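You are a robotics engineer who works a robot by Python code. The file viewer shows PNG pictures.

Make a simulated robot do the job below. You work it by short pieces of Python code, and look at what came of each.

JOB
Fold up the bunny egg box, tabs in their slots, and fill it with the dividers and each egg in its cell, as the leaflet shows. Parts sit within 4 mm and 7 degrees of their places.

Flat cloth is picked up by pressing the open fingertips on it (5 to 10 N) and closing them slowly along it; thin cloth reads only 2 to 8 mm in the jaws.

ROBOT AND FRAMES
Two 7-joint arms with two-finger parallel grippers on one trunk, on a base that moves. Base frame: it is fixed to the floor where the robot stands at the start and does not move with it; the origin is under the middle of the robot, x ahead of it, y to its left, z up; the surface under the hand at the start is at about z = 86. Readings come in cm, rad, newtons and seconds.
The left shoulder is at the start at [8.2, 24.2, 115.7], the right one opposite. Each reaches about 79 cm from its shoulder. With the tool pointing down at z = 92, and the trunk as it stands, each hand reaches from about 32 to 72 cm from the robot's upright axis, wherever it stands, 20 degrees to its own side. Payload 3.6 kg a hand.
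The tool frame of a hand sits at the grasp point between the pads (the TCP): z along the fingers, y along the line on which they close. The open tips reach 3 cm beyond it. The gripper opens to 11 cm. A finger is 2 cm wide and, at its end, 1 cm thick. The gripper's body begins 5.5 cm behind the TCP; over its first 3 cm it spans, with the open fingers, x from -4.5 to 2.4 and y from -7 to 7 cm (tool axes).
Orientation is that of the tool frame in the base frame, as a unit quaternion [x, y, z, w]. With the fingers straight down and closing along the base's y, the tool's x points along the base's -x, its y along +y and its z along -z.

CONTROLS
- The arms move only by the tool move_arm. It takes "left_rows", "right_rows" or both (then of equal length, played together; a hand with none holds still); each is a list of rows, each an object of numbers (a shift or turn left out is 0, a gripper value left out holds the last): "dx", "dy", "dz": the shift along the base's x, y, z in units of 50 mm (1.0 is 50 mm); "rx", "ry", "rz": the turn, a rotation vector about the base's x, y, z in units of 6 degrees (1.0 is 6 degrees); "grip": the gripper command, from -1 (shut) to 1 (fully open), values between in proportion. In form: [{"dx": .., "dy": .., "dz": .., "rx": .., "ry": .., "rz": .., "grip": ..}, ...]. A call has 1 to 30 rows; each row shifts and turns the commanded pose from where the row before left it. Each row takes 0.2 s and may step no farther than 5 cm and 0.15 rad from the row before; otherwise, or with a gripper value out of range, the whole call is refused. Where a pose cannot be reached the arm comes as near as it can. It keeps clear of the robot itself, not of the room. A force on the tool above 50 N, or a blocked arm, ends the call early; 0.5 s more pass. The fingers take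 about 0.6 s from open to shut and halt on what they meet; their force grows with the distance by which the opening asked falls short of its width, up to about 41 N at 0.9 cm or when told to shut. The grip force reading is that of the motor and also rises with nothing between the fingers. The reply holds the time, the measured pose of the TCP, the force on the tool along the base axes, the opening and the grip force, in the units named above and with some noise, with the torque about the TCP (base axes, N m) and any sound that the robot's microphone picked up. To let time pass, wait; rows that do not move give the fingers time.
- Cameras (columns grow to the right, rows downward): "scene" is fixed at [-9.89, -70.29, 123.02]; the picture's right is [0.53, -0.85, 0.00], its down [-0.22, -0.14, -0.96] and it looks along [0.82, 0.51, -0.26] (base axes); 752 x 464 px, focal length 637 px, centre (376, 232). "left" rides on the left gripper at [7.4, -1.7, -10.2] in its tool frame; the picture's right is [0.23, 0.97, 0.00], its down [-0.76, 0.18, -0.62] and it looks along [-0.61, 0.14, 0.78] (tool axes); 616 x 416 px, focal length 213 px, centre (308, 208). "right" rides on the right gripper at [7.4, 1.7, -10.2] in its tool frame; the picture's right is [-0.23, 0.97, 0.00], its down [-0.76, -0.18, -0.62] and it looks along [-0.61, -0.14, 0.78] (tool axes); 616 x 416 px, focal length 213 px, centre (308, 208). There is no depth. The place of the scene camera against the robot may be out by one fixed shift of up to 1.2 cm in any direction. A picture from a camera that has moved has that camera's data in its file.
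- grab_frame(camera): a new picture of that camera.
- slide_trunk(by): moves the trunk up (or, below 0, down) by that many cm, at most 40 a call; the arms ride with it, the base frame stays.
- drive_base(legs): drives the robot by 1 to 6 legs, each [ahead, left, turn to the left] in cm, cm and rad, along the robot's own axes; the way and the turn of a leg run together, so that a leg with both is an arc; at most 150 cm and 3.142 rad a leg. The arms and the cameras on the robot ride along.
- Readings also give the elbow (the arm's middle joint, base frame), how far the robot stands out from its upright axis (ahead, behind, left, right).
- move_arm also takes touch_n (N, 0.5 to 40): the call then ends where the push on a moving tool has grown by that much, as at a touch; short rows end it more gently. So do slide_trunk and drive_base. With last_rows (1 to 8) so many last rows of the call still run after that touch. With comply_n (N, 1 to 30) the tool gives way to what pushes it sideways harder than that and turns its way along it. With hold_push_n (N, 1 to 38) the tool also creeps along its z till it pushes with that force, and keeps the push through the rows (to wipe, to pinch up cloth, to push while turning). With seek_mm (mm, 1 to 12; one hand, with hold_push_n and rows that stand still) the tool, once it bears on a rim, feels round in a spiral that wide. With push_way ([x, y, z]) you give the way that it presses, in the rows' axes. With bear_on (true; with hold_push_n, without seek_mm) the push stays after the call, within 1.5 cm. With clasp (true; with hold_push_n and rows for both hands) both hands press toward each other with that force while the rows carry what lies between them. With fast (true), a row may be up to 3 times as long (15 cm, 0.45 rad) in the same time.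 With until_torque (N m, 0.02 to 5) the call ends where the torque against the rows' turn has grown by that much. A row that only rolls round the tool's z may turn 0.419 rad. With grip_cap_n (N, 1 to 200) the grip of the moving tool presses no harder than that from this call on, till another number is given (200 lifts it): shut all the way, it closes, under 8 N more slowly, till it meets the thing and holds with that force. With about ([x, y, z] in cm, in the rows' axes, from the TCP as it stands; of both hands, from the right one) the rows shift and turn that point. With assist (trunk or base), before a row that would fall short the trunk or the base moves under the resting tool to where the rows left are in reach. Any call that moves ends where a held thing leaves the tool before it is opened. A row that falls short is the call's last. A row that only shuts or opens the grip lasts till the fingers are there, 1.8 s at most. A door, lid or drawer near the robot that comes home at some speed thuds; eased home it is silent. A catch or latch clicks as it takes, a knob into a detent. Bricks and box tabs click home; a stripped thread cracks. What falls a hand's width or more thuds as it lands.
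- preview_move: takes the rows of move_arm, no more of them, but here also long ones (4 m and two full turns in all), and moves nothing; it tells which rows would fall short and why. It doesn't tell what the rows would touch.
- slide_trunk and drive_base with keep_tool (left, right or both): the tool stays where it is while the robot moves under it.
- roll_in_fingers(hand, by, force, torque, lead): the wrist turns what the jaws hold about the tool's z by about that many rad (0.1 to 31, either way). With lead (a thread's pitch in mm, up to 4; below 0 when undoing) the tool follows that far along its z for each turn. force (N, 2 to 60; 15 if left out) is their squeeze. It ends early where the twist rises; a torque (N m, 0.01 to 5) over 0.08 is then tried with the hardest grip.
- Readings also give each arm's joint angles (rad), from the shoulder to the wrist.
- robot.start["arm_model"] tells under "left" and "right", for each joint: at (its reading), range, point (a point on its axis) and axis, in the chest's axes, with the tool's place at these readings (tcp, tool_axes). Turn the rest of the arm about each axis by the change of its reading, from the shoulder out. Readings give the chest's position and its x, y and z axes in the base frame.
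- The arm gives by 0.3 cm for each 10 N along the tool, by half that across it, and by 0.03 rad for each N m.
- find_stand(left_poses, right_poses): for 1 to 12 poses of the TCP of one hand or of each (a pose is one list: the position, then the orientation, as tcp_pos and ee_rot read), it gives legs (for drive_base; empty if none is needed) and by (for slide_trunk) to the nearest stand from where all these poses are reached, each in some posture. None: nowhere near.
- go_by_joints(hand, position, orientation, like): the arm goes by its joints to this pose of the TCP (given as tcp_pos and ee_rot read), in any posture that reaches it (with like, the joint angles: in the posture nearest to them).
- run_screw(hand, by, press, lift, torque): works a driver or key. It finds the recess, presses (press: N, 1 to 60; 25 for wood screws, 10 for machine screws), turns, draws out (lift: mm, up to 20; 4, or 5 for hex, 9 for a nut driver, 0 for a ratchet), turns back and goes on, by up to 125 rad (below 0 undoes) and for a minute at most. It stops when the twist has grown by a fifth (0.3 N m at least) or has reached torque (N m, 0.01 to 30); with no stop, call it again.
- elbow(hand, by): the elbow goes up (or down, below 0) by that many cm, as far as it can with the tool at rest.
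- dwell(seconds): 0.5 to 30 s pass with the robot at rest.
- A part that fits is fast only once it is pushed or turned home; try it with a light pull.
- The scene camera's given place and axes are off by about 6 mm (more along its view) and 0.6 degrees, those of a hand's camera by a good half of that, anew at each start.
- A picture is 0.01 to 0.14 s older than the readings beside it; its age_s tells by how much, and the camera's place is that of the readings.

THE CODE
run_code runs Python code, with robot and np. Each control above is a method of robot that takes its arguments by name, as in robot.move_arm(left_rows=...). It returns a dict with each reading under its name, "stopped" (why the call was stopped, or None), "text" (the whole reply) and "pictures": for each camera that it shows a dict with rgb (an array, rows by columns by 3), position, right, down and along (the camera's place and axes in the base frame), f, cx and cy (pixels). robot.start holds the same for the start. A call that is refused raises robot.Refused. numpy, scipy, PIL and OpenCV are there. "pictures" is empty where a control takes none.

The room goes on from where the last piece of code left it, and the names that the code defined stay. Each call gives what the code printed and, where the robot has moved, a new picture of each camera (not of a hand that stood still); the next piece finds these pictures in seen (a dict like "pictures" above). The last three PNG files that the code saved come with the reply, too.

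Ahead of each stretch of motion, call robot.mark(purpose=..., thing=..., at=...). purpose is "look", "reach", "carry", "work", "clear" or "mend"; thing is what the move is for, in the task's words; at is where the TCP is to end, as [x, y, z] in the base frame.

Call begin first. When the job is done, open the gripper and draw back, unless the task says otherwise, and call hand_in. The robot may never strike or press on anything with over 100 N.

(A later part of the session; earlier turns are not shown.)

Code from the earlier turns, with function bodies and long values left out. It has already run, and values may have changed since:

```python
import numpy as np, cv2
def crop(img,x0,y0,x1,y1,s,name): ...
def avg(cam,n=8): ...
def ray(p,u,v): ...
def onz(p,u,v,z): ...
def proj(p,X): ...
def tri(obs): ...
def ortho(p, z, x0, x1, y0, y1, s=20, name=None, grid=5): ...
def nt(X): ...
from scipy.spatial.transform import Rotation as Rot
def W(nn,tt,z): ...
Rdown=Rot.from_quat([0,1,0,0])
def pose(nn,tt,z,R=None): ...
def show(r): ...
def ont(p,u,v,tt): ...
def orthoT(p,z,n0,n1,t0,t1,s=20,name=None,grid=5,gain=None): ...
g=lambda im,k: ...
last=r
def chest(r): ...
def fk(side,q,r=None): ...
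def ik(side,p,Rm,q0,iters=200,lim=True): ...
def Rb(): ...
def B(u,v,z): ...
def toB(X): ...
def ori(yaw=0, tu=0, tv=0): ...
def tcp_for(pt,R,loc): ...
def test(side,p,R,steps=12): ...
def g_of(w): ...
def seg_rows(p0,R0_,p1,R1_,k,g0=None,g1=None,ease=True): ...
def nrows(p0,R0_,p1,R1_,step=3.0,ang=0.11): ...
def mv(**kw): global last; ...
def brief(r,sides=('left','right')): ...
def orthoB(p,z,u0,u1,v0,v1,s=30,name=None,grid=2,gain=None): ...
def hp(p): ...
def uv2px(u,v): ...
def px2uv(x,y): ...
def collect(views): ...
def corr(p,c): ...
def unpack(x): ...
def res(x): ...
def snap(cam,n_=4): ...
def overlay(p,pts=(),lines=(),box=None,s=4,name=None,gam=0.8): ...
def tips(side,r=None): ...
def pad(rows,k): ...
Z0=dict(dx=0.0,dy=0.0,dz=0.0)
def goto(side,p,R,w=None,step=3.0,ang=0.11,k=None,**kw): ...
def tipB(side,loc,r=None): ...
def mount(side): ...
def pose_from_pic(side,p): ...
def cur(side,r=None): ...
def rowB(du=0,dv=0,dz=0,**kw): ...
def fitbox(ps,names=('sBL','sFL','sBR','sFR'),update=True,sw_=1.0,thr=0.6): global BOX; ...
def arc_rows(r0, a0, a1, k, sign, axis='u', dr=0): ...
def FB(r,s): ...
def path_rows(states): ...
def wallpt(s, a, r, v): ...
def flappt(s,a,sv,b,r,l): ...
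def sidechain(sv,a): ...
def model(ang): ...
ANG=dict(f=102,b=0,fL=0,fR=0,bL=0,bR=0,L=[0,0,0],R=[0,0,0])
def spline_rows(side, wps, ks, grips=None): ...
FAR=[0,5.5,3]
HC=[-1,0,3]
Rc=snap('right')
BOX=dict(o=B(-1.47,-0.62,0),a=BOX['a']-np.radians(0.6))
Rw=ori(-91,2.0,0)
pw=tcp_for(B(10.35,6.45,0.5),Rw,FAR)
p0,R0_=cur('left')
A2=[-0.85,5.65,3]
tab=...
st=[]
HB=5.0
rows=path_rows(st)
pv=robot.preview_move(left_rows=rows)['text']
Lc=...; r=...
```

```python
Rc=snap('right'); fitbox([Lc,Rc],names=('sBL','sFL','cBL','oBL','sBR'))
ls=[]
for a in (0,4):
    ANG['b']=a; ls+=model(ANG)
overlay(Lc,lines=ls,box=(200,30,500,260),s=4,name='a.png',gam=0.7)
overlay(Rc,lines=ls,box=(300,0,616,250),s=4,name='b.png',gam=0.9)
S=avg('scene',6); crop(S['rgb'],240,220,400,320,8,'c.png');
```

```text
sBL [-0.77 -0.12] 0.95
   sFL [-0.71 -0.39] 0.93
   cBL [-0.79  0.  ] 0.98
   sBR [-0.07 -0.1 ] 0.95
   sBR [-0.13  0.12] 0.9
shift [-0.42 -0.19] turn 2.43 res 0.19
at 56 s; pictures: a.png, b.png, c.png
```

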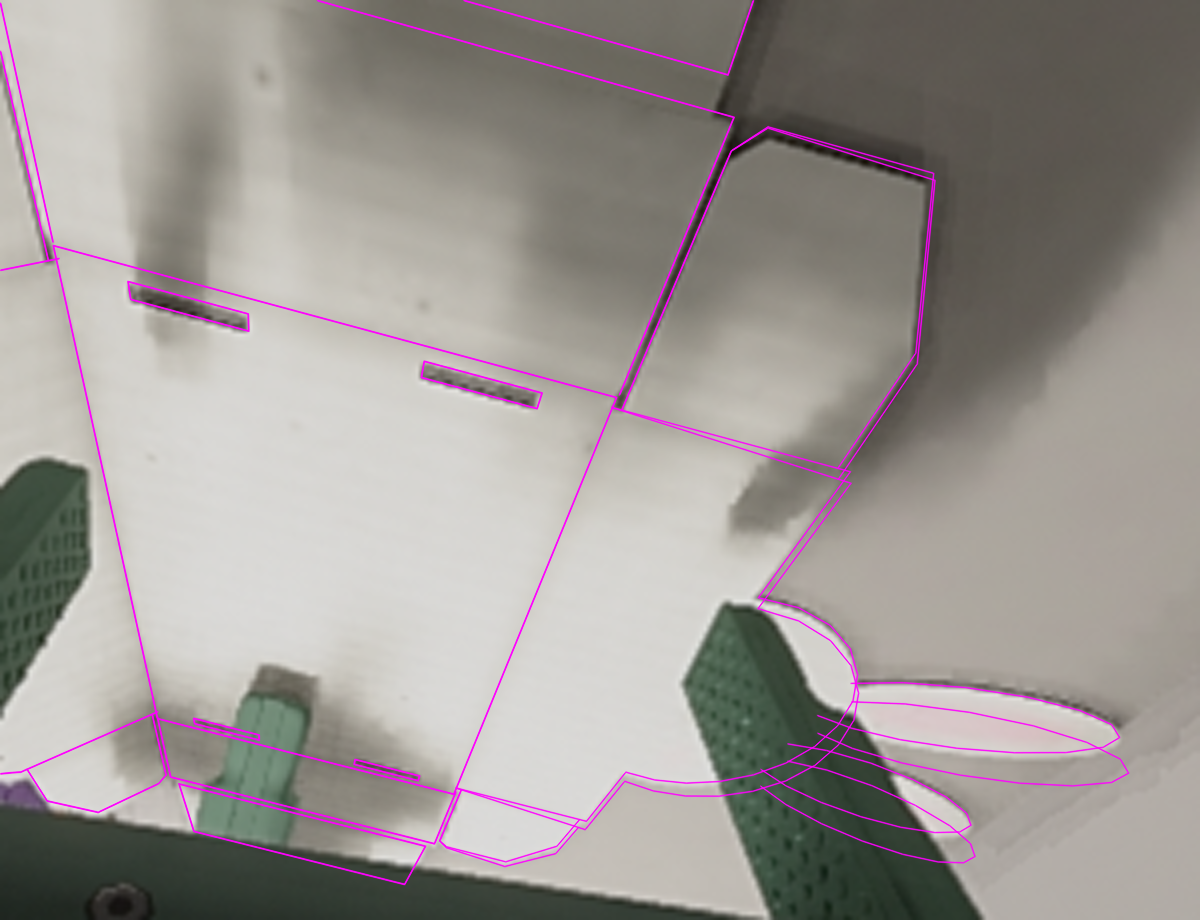

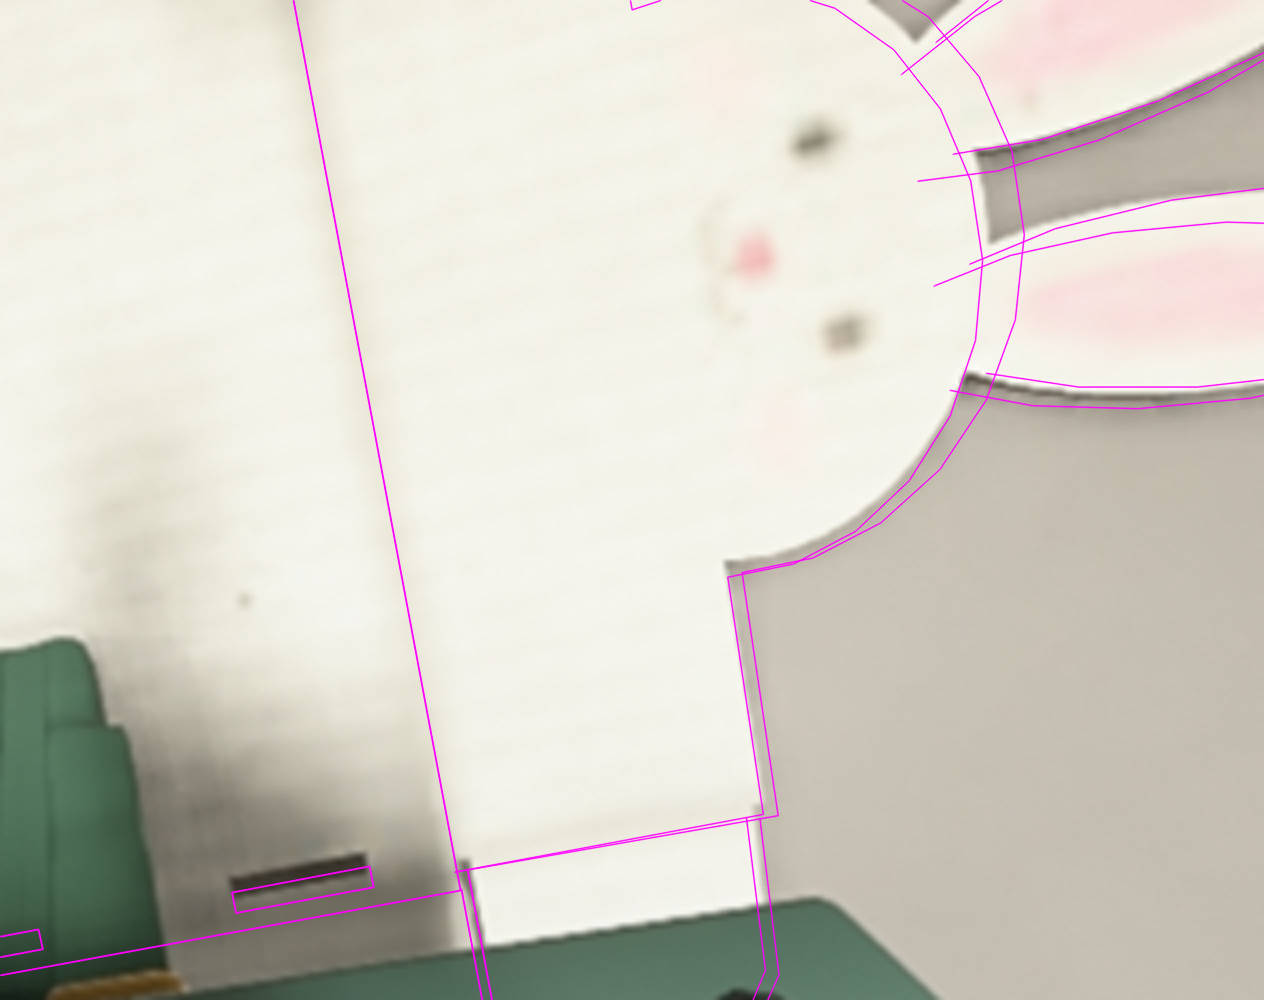

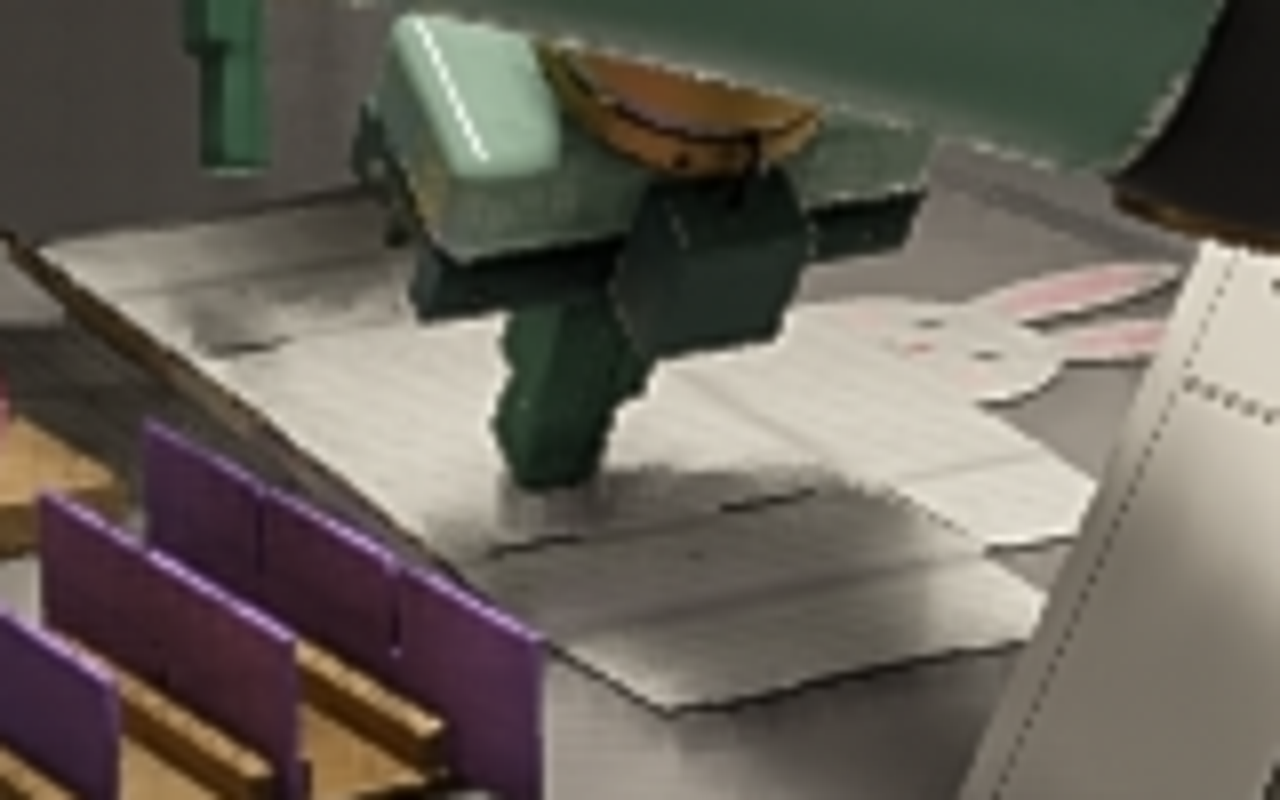

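```python
ANG['b']=0
robot.mark(purpose='mend',thing='hold the box floor down',at=list(map(float,cur('right')[0])))
r=mv(right_rows=[dict(Z0)]*2+[dict(Z0,grip=g_of(3.5)),dict(Z0,grip=g_of(6.8))]+[Z0]*2,hold_push_n=8,push_way=[0,0,-1],bear_on=True); brief(r,['right'])
r=mv(right_rows=[Z0]*3,hold_push_n=37,push_way=[0,0,-1],bear_on=True); brief(r,['right']); print(tipB('right',[-1,4,3]),tipB('right',[-1,-4,3]))
Lc=snap('left');Rc=snap('right'); fitbox([Lc,Rc],names=('sBL','sFL','cBL','oBL','sBR'))
Rw=ori(-90,1.7,0); pw=tcp_for(B(10.3,6.4,0.5),Rw,FAR)
robot.mark(purpose='mend',thing='edge of the back wall',at=list(map(float,pw-[0,0,.5])))
p0,R0_=cur('left')
r=mv(left_rows=seg_rows(p0,R0_,pw,Rw,5)+[rowB(dz=-0.12)]*7,touch_n=3); brief(r,['left']); print(tipB('left',FAR),tipB('left',[0,-5.5,3]))
Lc=snap('left'); overlay(Lc,pts=tips('left'),box=(280,110,460,250),s=6,name='a.png',gam=0.6);
```

```text
t 57.5 stopped: None
  right tcpB [-0.88 -5.8   3.32] z_ax [ 0.009  0.559 -0.829] F [ 0.8 -1.5  8.9] M [0.04 0.14 0.06] w 6.82 gf 0.3 q [ 1.44  0.65 -1.52  1.82 -2.05  1.06 -0.41] elb [ 60.5 -17.  107.7]
  > right joints allow a turn about the tool's z of: [4.014, -2.793]
t 58.4 stopped: None
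  right tcpB [-0.91 -5.92  3.12] z_ax [ 0.015  0.571 -0.821] F [-0.5 -4.6 37.1] M [ 0.23  0.28 -0.04] w 6.83 gf 0.8 q [ 1.43  0.66 -1.52  1.82 -2.05  1.04 -0.42] elb [ 60.2 -17.1 107.6]
  > right joints allow a turn about the tool's z of: [4.014, -2.793]
[ 3.11 -5.14  0.08] [-4.88 -4.91  0.09]
   sBL [0.1  0.09] 0.98
   sFL [ 0.11 -0.03] 0.92
   cBL [0.09 0.16] 0.99
   oBL [0.01 0.09] 0.96
shift [0.25 0.03] turn 1.07 res 0.03
t 61.9 stopped: stopped in row 12 (left hand): the force on the tool changed by as much as was asked; the commanded pose now lies on the row's line, as far along as the tool got
  left tcpB [4.97 6.43 3.23] z_ax [-0.024 -0.004 -1.   ] F [-0.1  0.   0.1] M [ 0.02 -0.02  0.02] w 11.0 gf 0.0 q [ 1.4   0.06 -1.14  0.96  1.79 -2.1  -0.32] elb [ 54.6  47.2 106.4]
  > left joints allow a turn about the tool's z of: [2.618, -3.491]
  > stopped in row 12 (left hand): the force on the tool changed by as much as was asked; the commanded pose now lies on the row's line, as far along as the tool got
[10.39  6.42  0.1 ] [-0.6   6.42  0.36]
at 62 s; pictures: scene, right, left, a.png
```

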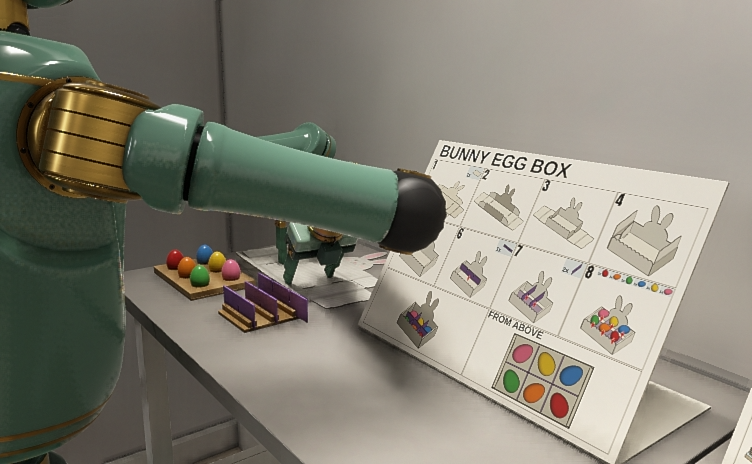

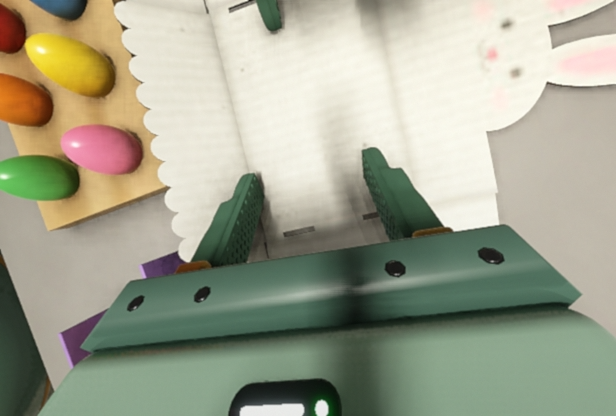

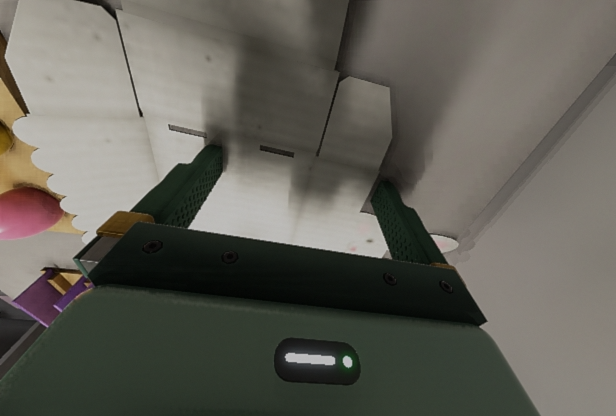

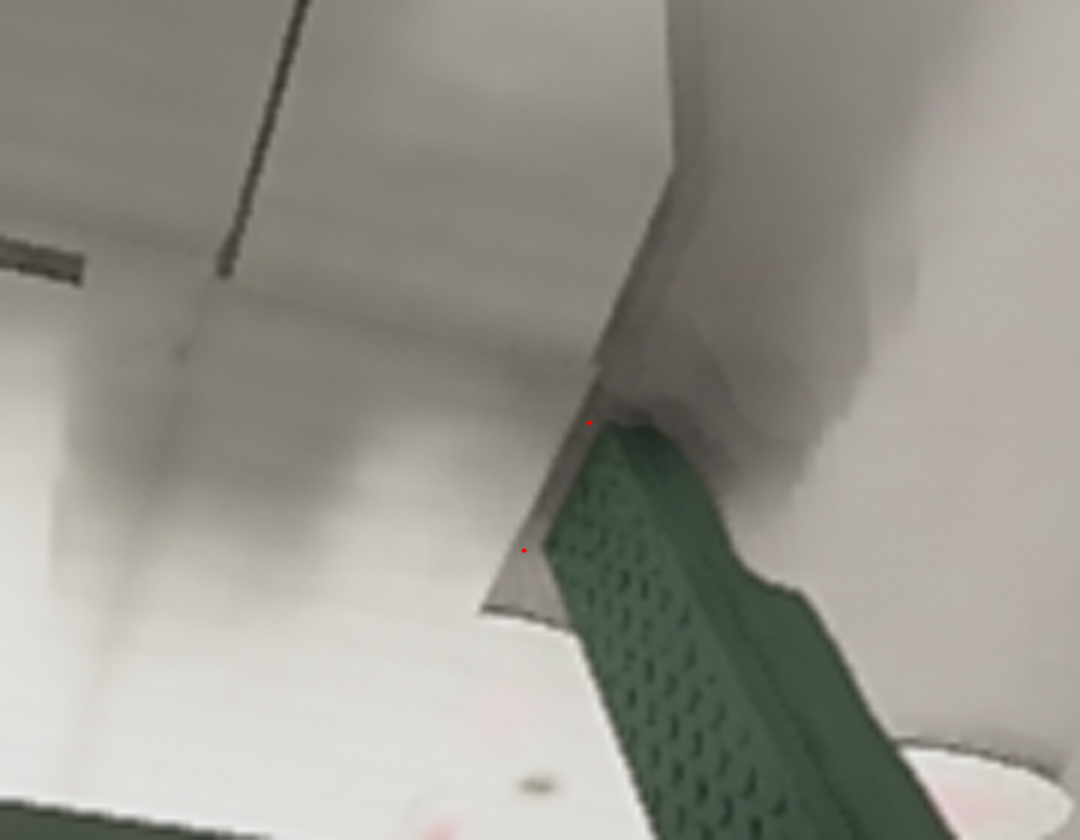

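```python
robot.mark(purpose='work',thing='fold up the back wall',at=list(map(float,cur('left')[0]+Rb().apply([-0.7,0,0]))))
r=mv(left_rows=[rowB(du=-0.25,dz=-0.06),rowB(du=-0.25,dz=-0.05)]+[rowB(du=-0.25)]*3+[Z0]*2); brief(r); print(tipB('left',FAR),tipB('left',[0,-5.5,3]))
Lc=snap('left'); overlay(Lc,pts=tips('left'),box=(280,110,460,250),s=6,name='a.png',gam=0.6); fitbox([Lc],names=('sBL','sFL','cBL','oBL','fBL'),update=False)
orthoB(Lc,0.2,2,14,0,14,70,'b.png',grid=1,gain=(30,200));
```

```text
t 63.3 stopped: stopped in row 6 (right hand): the force on the tool passed its limit at 69 N (the readings are from after the stop); the commanded pose is now the measured one
  left tcpB [4.32 6.68 3.22] z_ax [-0.015 -0.001 -1.   ] F [-0.  -0.1  1.3] M [0.01 0.08 0.  ] w 10.99 gf 0.0 q [ 1.39  0.1  -1.14  1.04  1.8  -2.12 -0.27] elb [ 54.3  48.2 105.8]
  right tcpB [-1.3  -5.71  3.29] z_ax [ 0.015  0.576 -0.817] F [-0.2  0.   3.6] M [0.03 0.   0.09] w 6.8 gf 0.1 q [ 1.43  0.66 -1.51  1.82 -2.03  1.04 -0.44] elb [ 60.6 -17.5 107.6]
  > left joints allow a turn about the tool's z of: [2.618, -3.316]
  > stops so far: 1, the hardest at 69 N
  > stopped in row 6 (right hand): the force on the tool passed its limit at 69 N (the readings are from after the stop); the commanded pose is now the measured one
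[9.78 6.7  0.14] [-1.22  6.64  0.31]
   sBL [-0.29  0.12] 0.97
   cBL [-0.25  0.16] 0.99
   oBL [-0.34  0.13] 0.84
   fBL [-0.27  0.18] 0.98
shift [-0.19  0.1 ] turn 0.55 res 0.04
at 63 s; hardest force stop 69 N; pictures: scene, left, a.png, b.png
```

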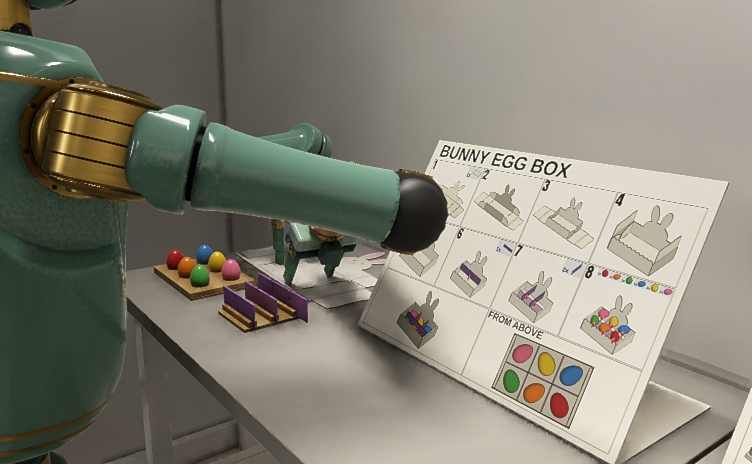

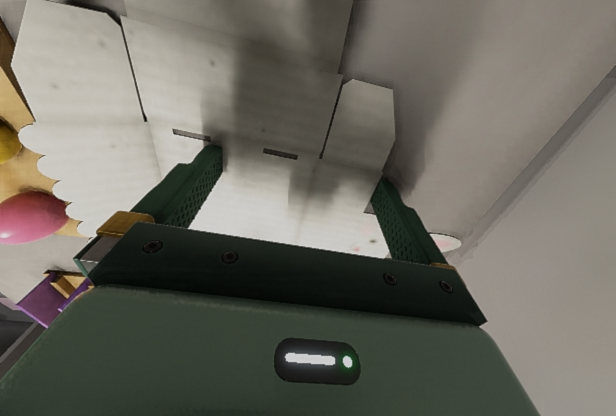

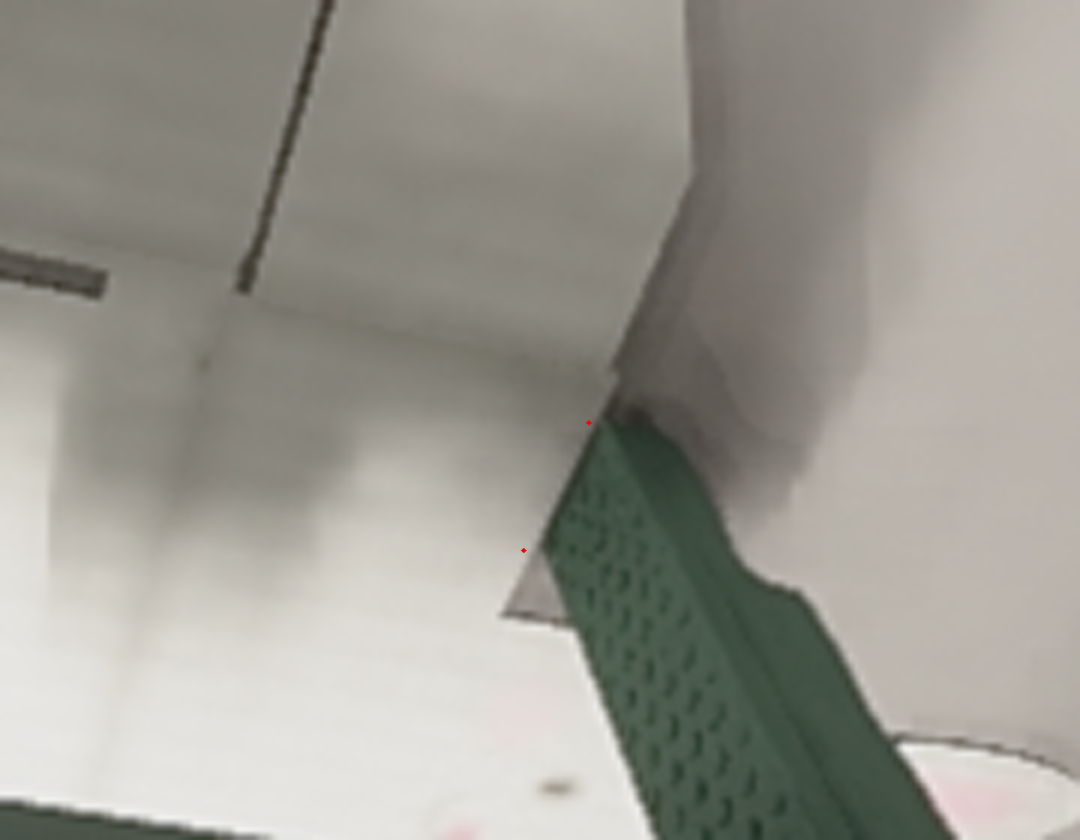

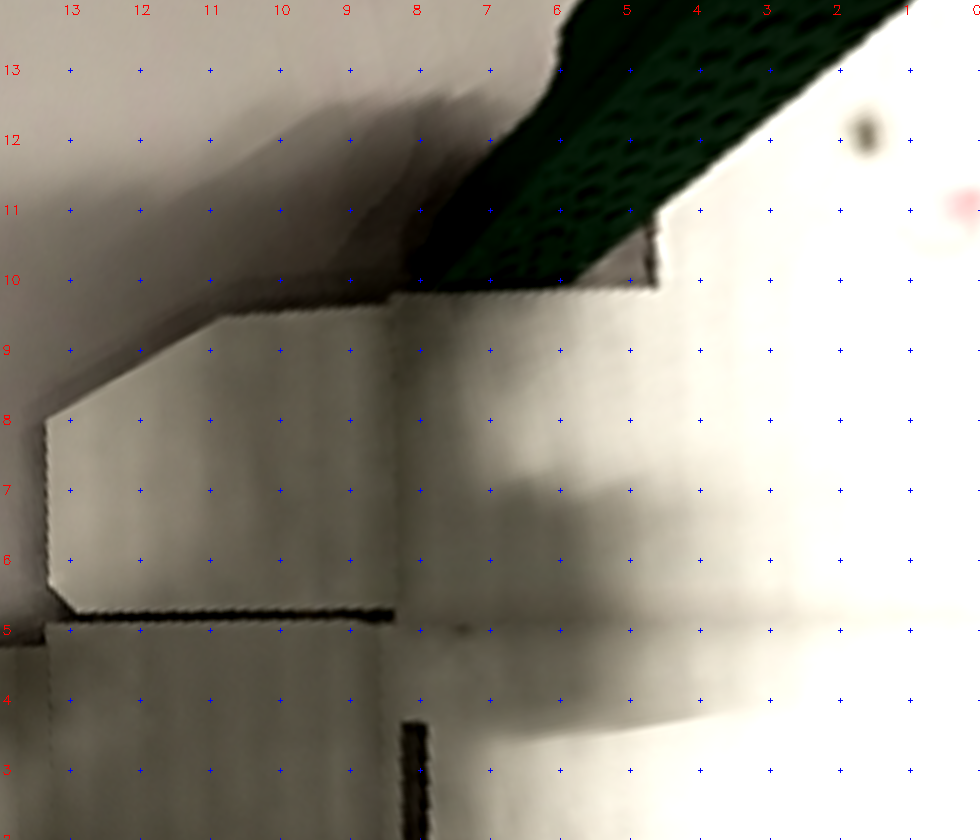

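```python
robot.mark(purpose='mend',thing='hold the box floor down',at=list(map(float,cur('right')[0])))
r=mv(right_rows=[Z0]*4,hold_push_n=27,push_way=[0,0,-1],bear_on=True); brief(r,['right'])
Lc=snap('left');Rc=snap('right'); fitbox([Lc,Rc],names=('sBL','sFL','cBL','oBL','fBL','sBR','sFR'))
p0,R0_=cur('left'); pt=p0+R0_.apply(FAR); print(toB(pt))
Rw=ori(-90.3,2.2,0); pw=tcp_for(pt+[0,0,-0.17],Rw,FAR)
robot.mark(purpose='work',thing='fold up the back wall',at=list(map(float,pw)))
r=mv(left_rows=seg_rows(p0,R0_,pw,Rw,2)+[Z0]*2); brief(r,['left']); print(tipB('left',FAR),tipB('left',[0,-5.5,3]))
r=mv(left_rows=[rowB(du=-0.17)]*3+[Z0]*2); brief(r); print(tipB('left',FAR),tipB('left',[0,-5.5,3]))
Lc=snap('left'); orthoB(Lc,0.2,2,14,0,14,70,'b.png',grid=1,gain=(30,200))
ls=[]
for a in (40,46,52):
    ANG['f']=a; m=model(ANG); ls+=[m[5]]
ANG['f']=46; overlay(Rc,lines=ls,box=(60,0,300,280),s=4,name='a.png',gam=0.9);
```

```text
t 64.2 stopped: None
  right tcpB [-1.28 -5.88  3.06] z_ax [ 0.019  0.586 -0.81 ] F [-1.6 -2.2 28.1] M [ 0.18  0.27 -0.02] w 6.8 gf 0.1 q [ 1.42  0.66 -1.51  1.82 -2.03  1.03 -0.44] elb [ 60.2 -17.7 107.3]
  > right joints allow a turn about the tool's z of: [4.014, -2.618]
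  > stops so far: 1, the hardest at 69 N
   sBL [-0.16  0.16] 0.97
   cBL [-0.15  0.22] 0.99
   oBL [-0.25  0.15] 0.79
   fBL [-0.18  0.21] 0.99
   sFR [-0.21  0.15] 0.78
shift [-0.18  0.18] turn 0.04 res 0.05
[10.00317     6.43018791  0.0842754 ]
t 65.1 stopped: None
  left tcpB [4.4  6.47 3.29] z_ax [-0.033 -0.002 -0.999] F [1.9 0.7 2.7] M [-0.   -0.22  0.07] w 11.0 gf 0.1 q [ 1.39  0.09 -1.14  1.    1.81 -2.13 -0.29] elb [ 54.6  47.7 106.4]
  > left joints allow a turn about the tool's z of: [2.618, -3.491]
  > stops so far: 1, the hardest at 69 N
[9.8  6.43 0.11] [-1.19  6.5   0.47]
t 66.4 stopped: None
  left tcpB [4.34 6.61 3.18] z_ax [-0.029  0.002 -1.   ] F [9.  0.5 1.2] M [-0.02 -0.32  0.12] w 11.0 gf 0.1 q [ 1.39  0.1  -1.15  1.03  1.82 -2.13 -0.26] elb [ 54.1  48.1 105.8]
  right tcpB [-1.13 -6.03  3.06] z_ax [ 0.013  0.587 -0.81 ] F [-4.  -1.9 26.1] M [0.19 0.16 0.31] w 6.8 gf 0.1 q [ 1.42  0.66 -1.51  1.82 -2.02  1.03 -0.46] elb [ 60.2 -17.7 107.3]
  > left joints allow a turn about the tool's z of: [2.793, -3.316]
  > stops so far: 1, the hardest at 69 N
[9.75 6.61 0.02] [-1.24  6.61  0.34]
at 66 s; pictures: scene, b.png, a.png
```

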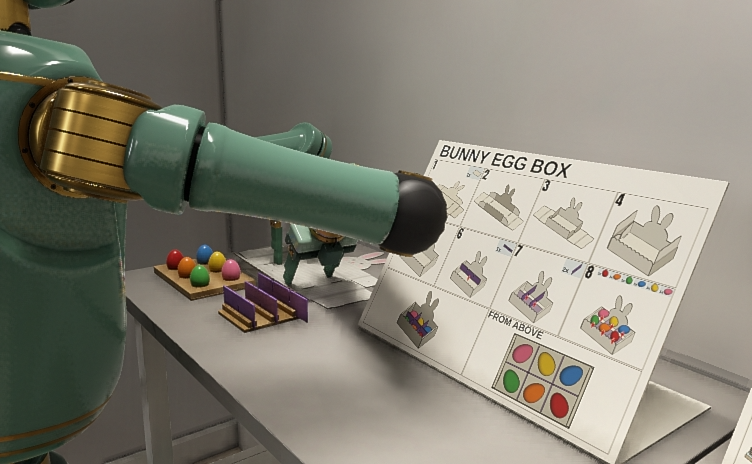

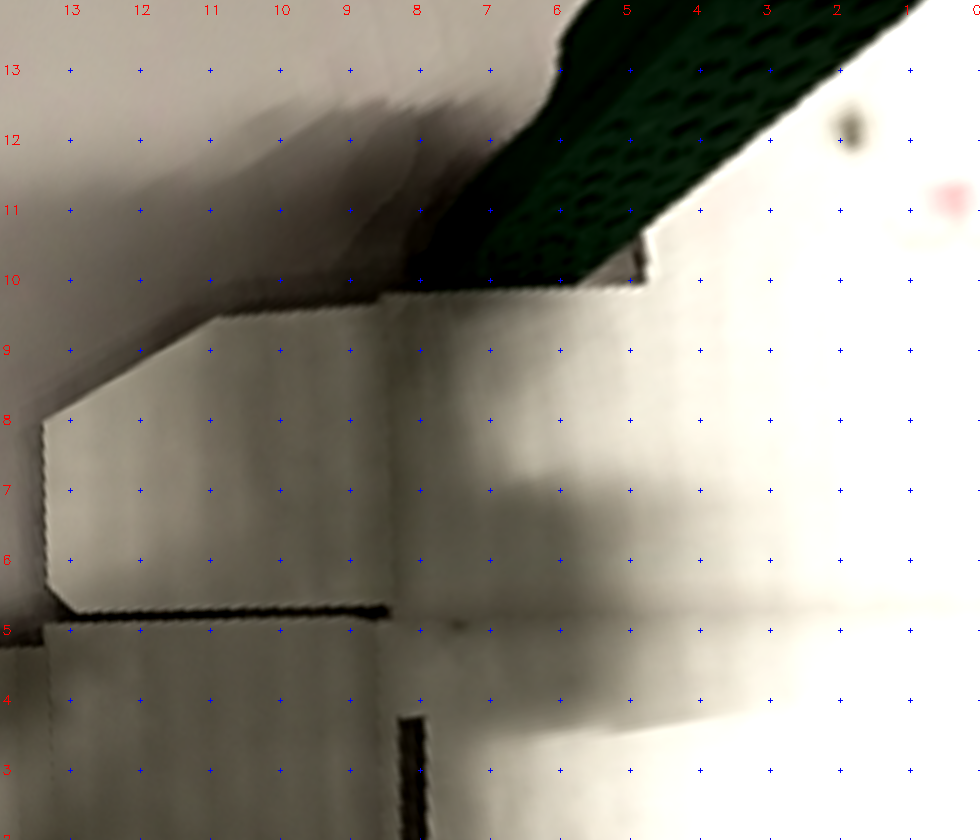

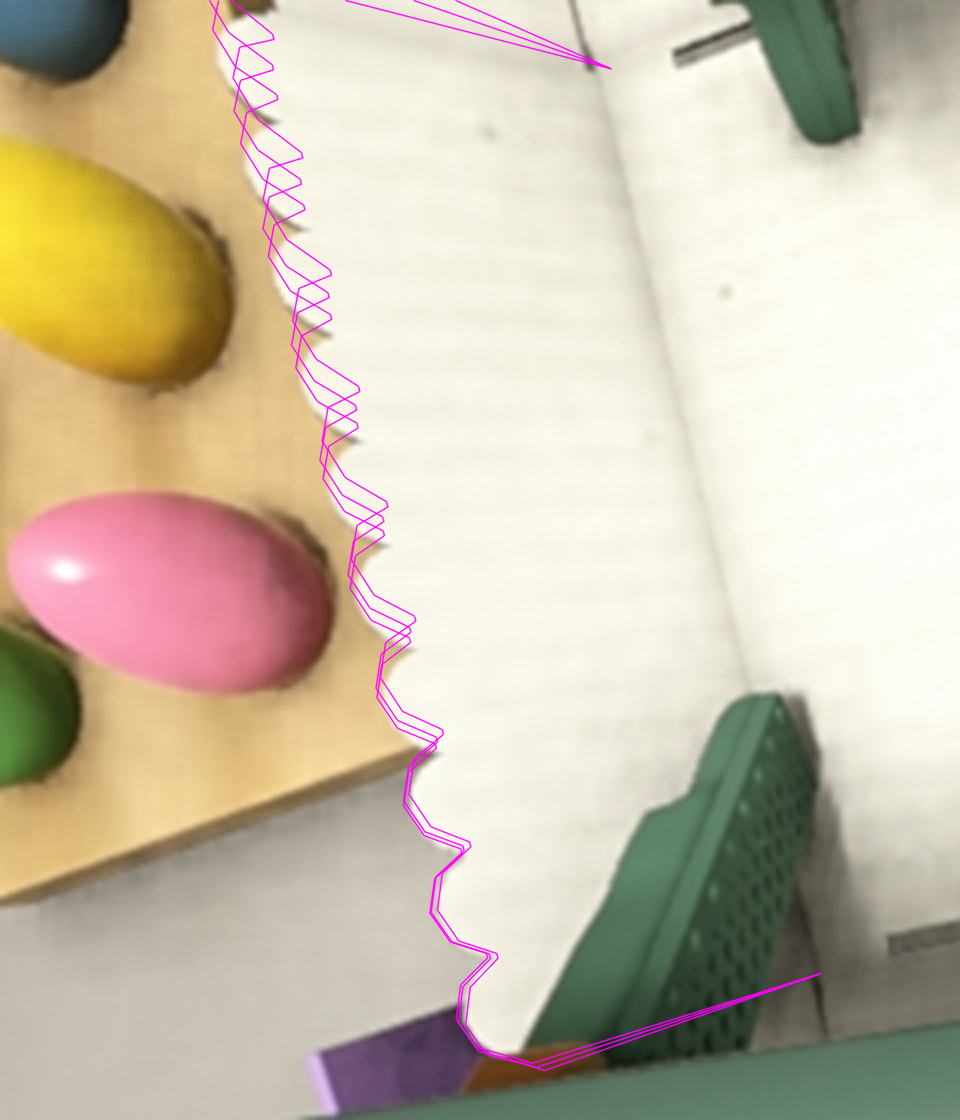

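```python
def ori2(dyaw,pit,roll,base=-90):
    return Rb()*Rot.from_rotvec([0,0,np.radians(dyaw)])*Rot.from_rotvec([0,np.radians(pit),0])*Rot.from_rotvec([-np.radians(roll),0,0])*Rot.from_rotvec([0,0,np.radians(base)])*Rdown
tab=[(0,0.48,0,2.2,-0.3,0),(11,0.5,8.2,2.2,-0.3,0.06),(21,0.45,12.5,4,6.5,0.06),(32,0.42,18,9,6.5,0.06),(44,0.36,20,10,6.5,0.06),(56,0.28,20,10,6.5,0.06)]
st=[]; HB=5.15
for a,pre,roll,pit,yaw,dz in tab:
    R=ori2(yaw,pit,roll); rr=4.75-pre
    st.append((tcp_for(B(HB+rr*np.cos(np.radians(a)),5.75,rr*np.sin(np.radians(a))+dz),R,A2),R))
rows=path_rows(st); print([round(float(np.radians(6*np.linalg.norm([x['rx'],x['ry'],x['rz']]))),3) for x in rows])
pv=robot.preview_move(left_rows=rows)['text']; print(pv)
if pv.startswith('every'):
    robot.mark(purpose='work',thing='fold up the back wall',at=list(map(float,st[-1][0])))
    r=mv(left_rows=rows+[Z0]*2); brief(r); print(tipB('left',A2))
    Lc=snap('left'); overlay(Lc,tips('left'),box=(240,60,500,270),s=4.5,name='a.png',gam=0.6);
```

```text
[0.143, 0.147, 0.13, 0.039, 0.0]
every row is in reach
t 67.9 stopped: None
  left tcpB [2.44 6.83 7.05] z_ax [-0.125 -0.361 -0.924] F [-0.2 -0.3 -1.1] M [0.04 0.04 0.03] w 11.0 gf 0.0 q [ 1.38  0.22 -1.01  1.07  2.15 -2.14 -0.18] elb [ 53.3  52.  106.2]
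  right tcpB [-1.15 -6.04  3.06] z_ax [ 0.012  0.587 -0.809] F [-1.1 -3.4 27.4] M [0.22 0.25 0.42] w 6.8 gf 0.0 q [ 1.42  0.66 -1.51  1.81 -2.02  1.03 -0.46] elb [ 60.2 -17.7 107.3]
  > left joints allow a turn about the tool's z of: [3.142, -3.665]
  > stops so far: 1, the hardest at 69 N
[7.73 5.58 3.58]
at 68 s; pictures: scene, left, a.png
```

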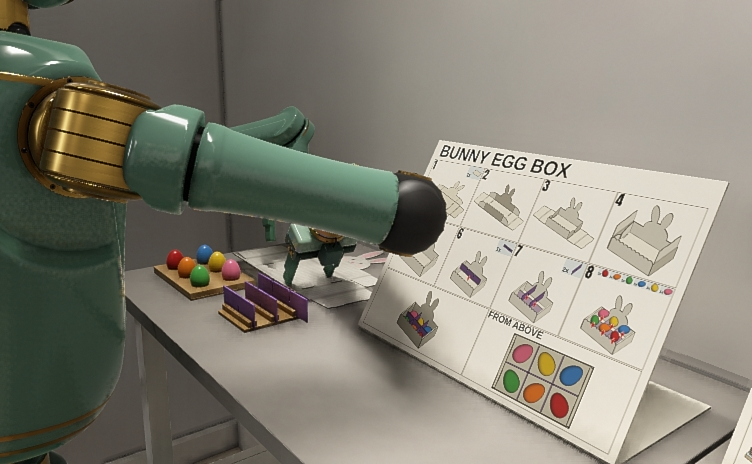

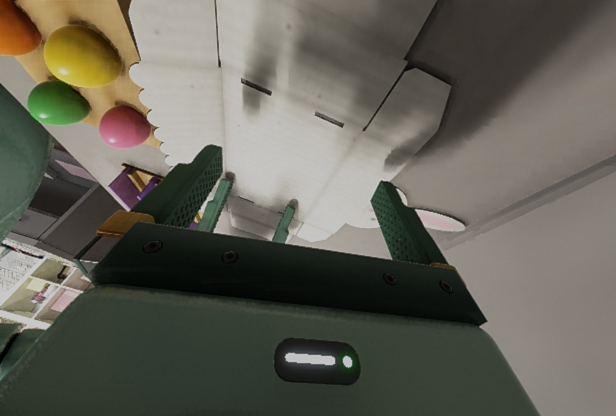

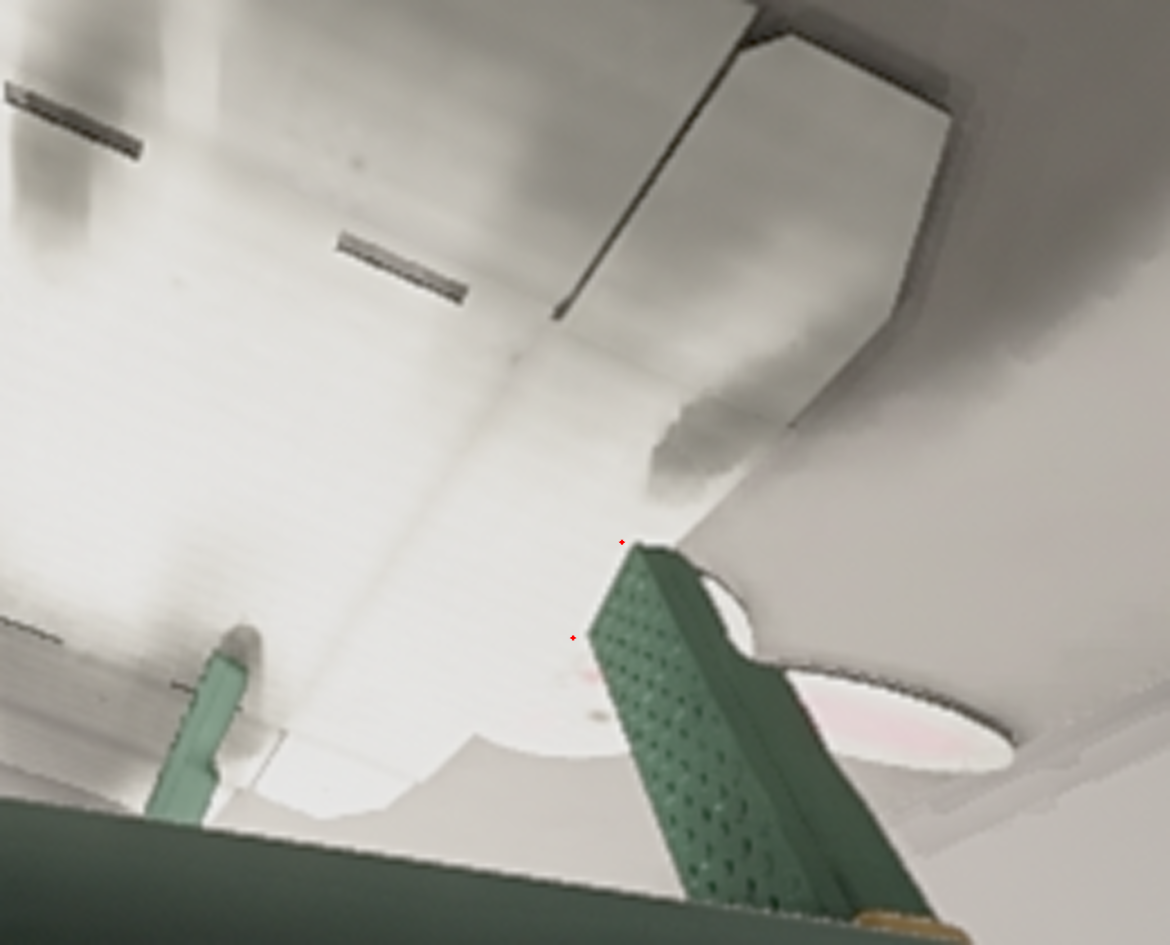

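```python
def boxpts(x,y,z,d=0.7):
    g=[np.linspace(a,b,max(2,int((b-a)/d)+2)) for a,b in (x,y,z)]
    P=np.stack(np.meshgrid(*g,indexing='ij'),-1).reshape(-1,3)
    m=np.zeros(len(P),bool)
    for i,(a,b) in enumerate((x,y,z)): m|=np.isclose(P[:,i],a)|np.isclose(P[:,i],b)
    return P[m]
def sph(c,r_,k=120):
    i=np.arange(k)+.5; ph_=np.arccos(1-2*i/k); t_=np.pi*(1+5**.5)*i
    return np.array(c)+r_*np.stack([np.cos(t_)*np.sin(ph_),np.sin(t_)*np.sin(ph_),np.cos(ph_)],-1)
def handpts(side,p,R,w):
    sg=-1 if side=='left' else 1; h=w/2+0.16; D={}
    D['fingers']=np.vstack([boxpts((-1,1),(h,h+1),(0,3),.4),boxpts((-1,1),(-h-1,-h),(0,3),.4),boxpts((-1.1,1.1),(h,h+1.75),(-5.5,0),.5),boxpts((-1.1,1.1),(-h-1.75,-h),(-5.5,0),.5)])
    D['body']=boxpts((-4.5,2.5),(-7,7),(-11.5,-5.5))
    D['wrist']=np.vstack([sph([0,0,-13.5],3.8),sph([0,0,-16],3.8),sph([0,0,-19],5,200)])
    D['cam']=np.vstack([sph([8.1,sg*1.9,-11.1],2.0),sph([5.5,sg*1.3,-12],1.0,40)])
    return {k:p+R.apply(v) for k,v in D.items()}
from scipy.spatial import cKDTree
def clear(Da,Db):
    best=(99,None,None)
    for kb,vb in Db.items():
        T=cKDTree(vb)
        for ka,va in Da.items():
            d=T.query(va)[0].min()
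            if d<best[0]: best=(round(float(d),1),ka,kb)
    return best
Rc=snap('right'); fitbox([Lc,Rc],names=('sBL','sFL','cBL','oBL','fBL','sBR','sFR'))
ls=[]
for a in (34,40,46):
    ANG['f']=a; m=model(ANG); ls+=[m[5],m[8]]
overlay(Lc,lines=ls,box=(60,0,300,200),s=5,name='a.png',gam=0.7)
ANG['f']=46; overlay(Lc,lines=model(ANG),box=(200,30,500,260),s=4,name='b.png',gam=0.7)
EC=[1,0,3]
for tilt in (15,20,25,30):
    R=ori(0,-tilt,0); test('left',tcp_for(B(5.35+11.6,0,0),R,EC),R)
HR=handpts('right',*cur('right'),0)
for a,tilt in [(0,25),(20,20),(40,10),(60,8),(80,8),(100,12),(120,22),(135,30),(150,32)]:
    R=ori(0,-tilt,0); print(a,clear(handpts('left',tcp_for(B(*wallpt(1,a,11.6,0)),R,EC),R,7.1),HR))
```

```text
sBL [-0.43  0.18] 0.95
   sFL [-0.31 -0.03] 0.85
   cBL [-0.48  0.26] 0.98
   oBL [-0.6   0.18] 0.95
   fBL [-0.59  0.22] 0.95
   sFR [0.07 0.04] 0.9
   sFR [-0.07 -0.03] 0.78
shift [-0.21  0.07] turn 1.54 res 0.11
left [ 1.59 -0.33 -1.58  0.22  1.77 -1.32  0.72] err 0.114 elbow [ 54.7  34.8 111.3] left hand would fall short: row 1 (row 1: the arm is stretched; short by 3.1 cm and 0.279 rad; the last pose is in reach with the trunk moved by -10.0 cm; with assist the robot looks for a place from which the rows are in reach)
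left [ 1.51 -0.31 -1.12  0.3   1.26 -1.37  0.77] err 0.054 elbow [ 54.7  35.5 110.3] left hand would fall short: row 1 (row 1: the arm is stretched; short by 1.2 cm and 0.105 rad; the last pose is in reach with the trunk moved by -15.0 cm; with assist the robot looks for a place from which the rows are in reach)
left [ 1.48 -0.26 -1.17  0.42  1.23 -1.33  0.83] err 0.000 elbow [ 54.8  36.9 109.2] every row is in reach
left [ 1.4  -0.15 -1.15  0.7   1.1  -1.35  0.98] err 0.000 elbow [ 54.5  40.4 106.6] every row is in reach
0 (3.6, 'wrist', 'cam')
20 (2.2, 'cam', 'cam')
40 (2.8, 'cam', 'cam')
60 (3.7, 'cam', 'cam')
80 (2.9, 'body', 'cam')
100 (0.1, 'fingers', 'cam')
120 (0.1, 'fingers', 'cam')
135 (1.6, 'body', 'cam')
150 (1.6, 'fingers', 'body')
at 68 s; pictures: scene, a.png, b.png
```

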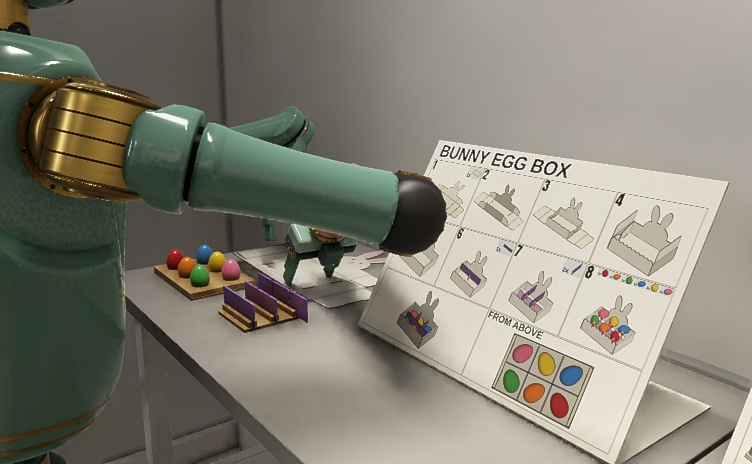

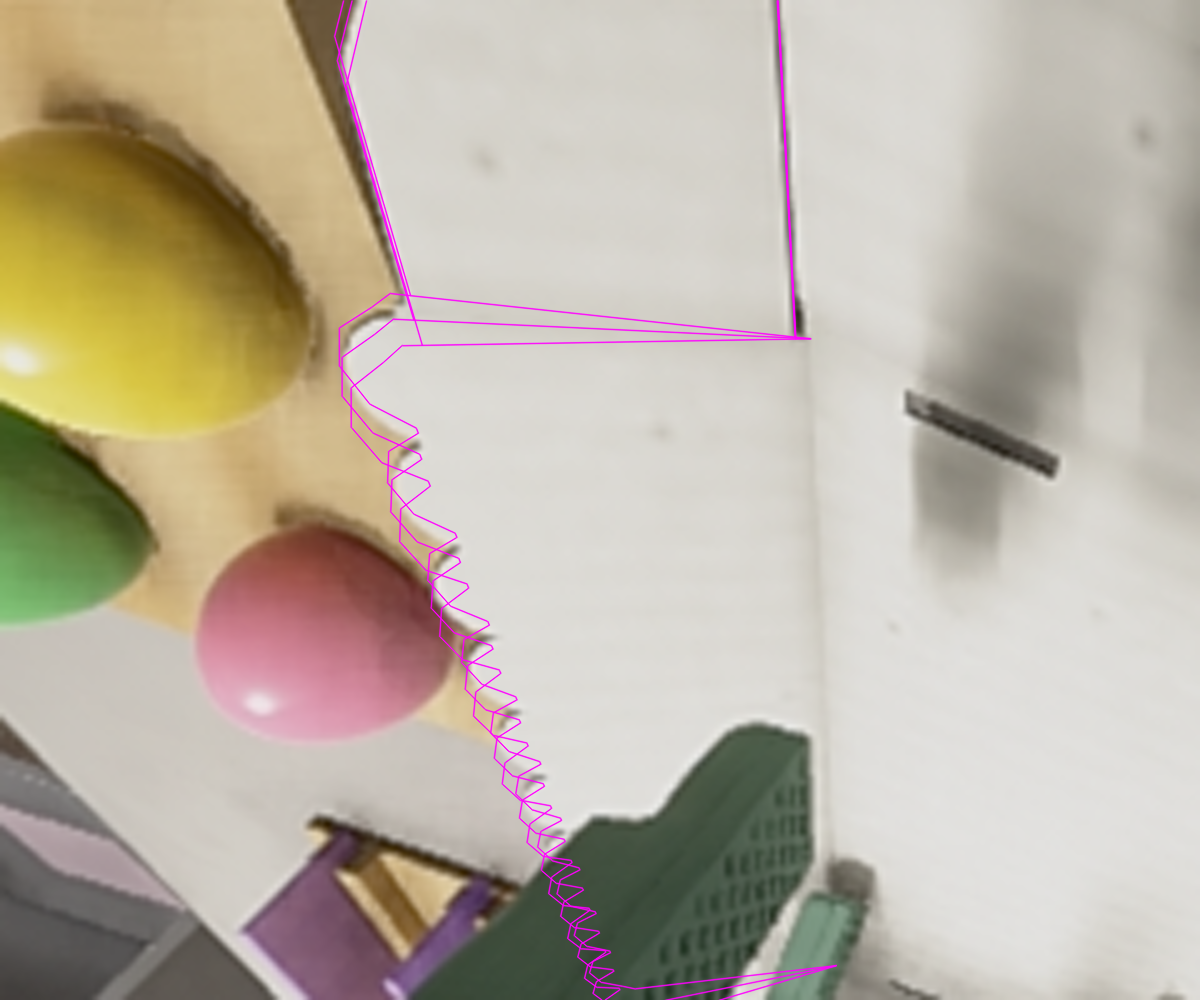

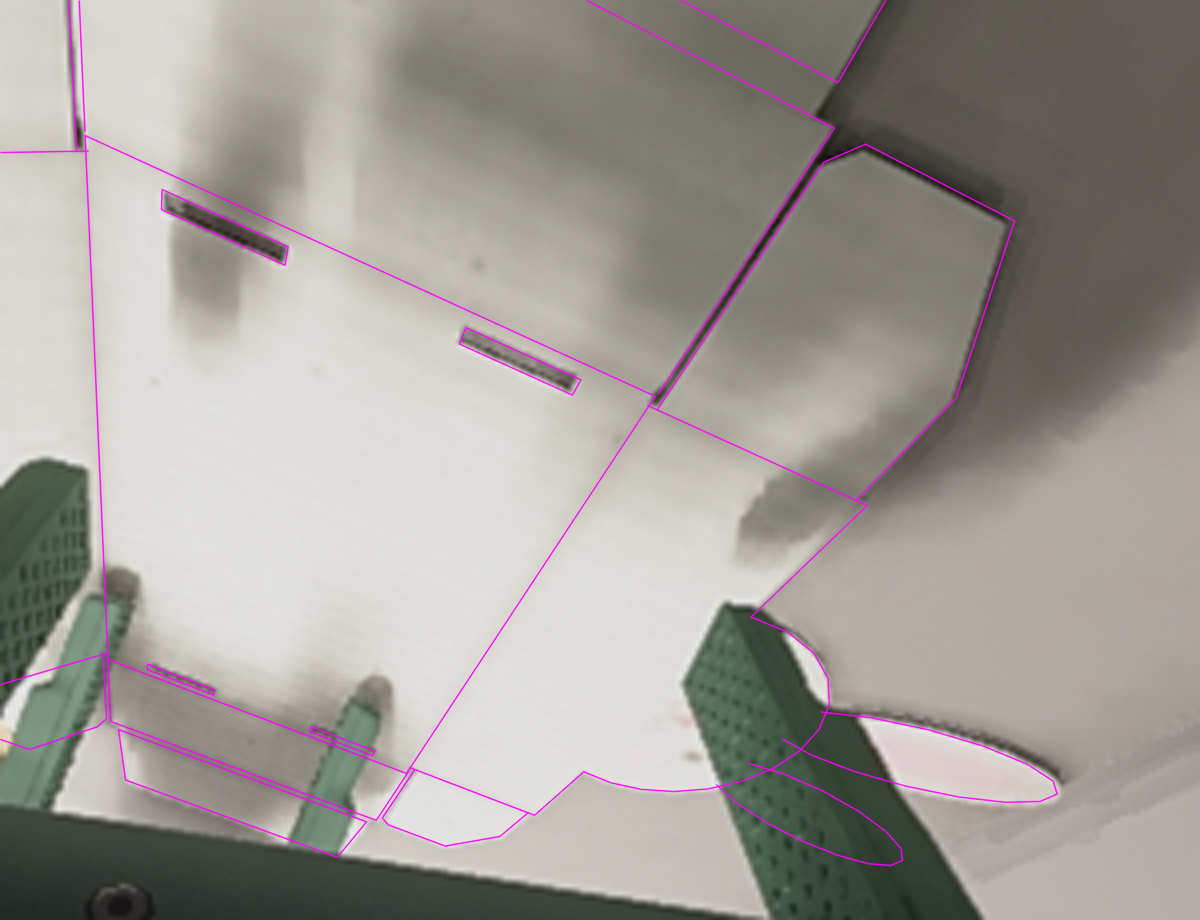

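```python
ANG['f']=39
def states_of(side,rows,w0=None):
    p,R=cur(side); w=last[side+'_width'] if w0 is None else w0; out=[]
    for x in rows:
        p=p+5*np.array([x.get('dx',0),x.get('dy',0),x.get('dz',0)]); R=Rot.from_rotvec(np.radians(6)*np.array([x.get('rx',0),x.get('ry',0),x.get('rz',0)]))*R
        if 'grip' in x: w=(x['grip']+1)*5.5
        out.append((p,R,w))
    return out
def addB(row,du=0,dv=0,dz=0):
    e=rowB(du,dv,dz)
    for k_ in e: row[k_]=row.get(k_,0)+e[k_]
    return row
def both_clear(lr,rr):
    k=max(len(lr),len(rr)); sl=states_of('left',pad(lr,k)); sr=states_of('right',pad(rr,k))
    return [clear(handpts('left',*a),handpts('right',*b))[0] for a,b in zip(sl,sr)]
Rh=ori(-90,0,-36)
w1=(tcp_for(B(-1.2,-5.3,1.0),Rh,HC),Rh); w2=(tcp_for(B(-2.5,-6.7,1.0),Rh,HC),Rh); w3=(tcp_for(B(-2.6,-6.8,0.5),Rh,HC),Rh)
rr=spline_rows('right',[w1,w2,w3],[2,3,1],[None,0,None]); addB(rr[0],dz=0.8)
Re=ori(0,-28,0); pe=tcp_for(B(5.35+11.7,0,1.0),Re,EC)
Rm=ori(-45,-14,8); pm=tcp_for(B(13,3.5,4.0),Rm,[0,0,3])
lr=spline_rows('left',[(pm,Rm),(pe,Re)],[7,7],[None,8.6])
k=len(lr); rr=rr+[dict(Z0)]*(k-len(rr))
print(both_clear(lr,rr)); pv=robot.preview_move(left_rows=lr,right_rows=rr)['text']; print(pv)
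print([round(float(min(toB(v)[:,2].min() for v in handpts('left',*s_).values())),1) for s_ in states_of('left',lr)])
```

```text
[7.6, 6.7, 5.6, 5.9, 6.9, 7.3, 7.6, 7.4, 7.0, 6.7, 6.2, 5.7, 5.5, 4.8]
every row is in reach
[2.9, 3.1, 3.3, 3.5, 3.7, 3.5, 3.3, 2.9, 2.5, 2.2, 1.9, 1.6, 1.3, 1.0]
at 68 s; pictures: scene
```

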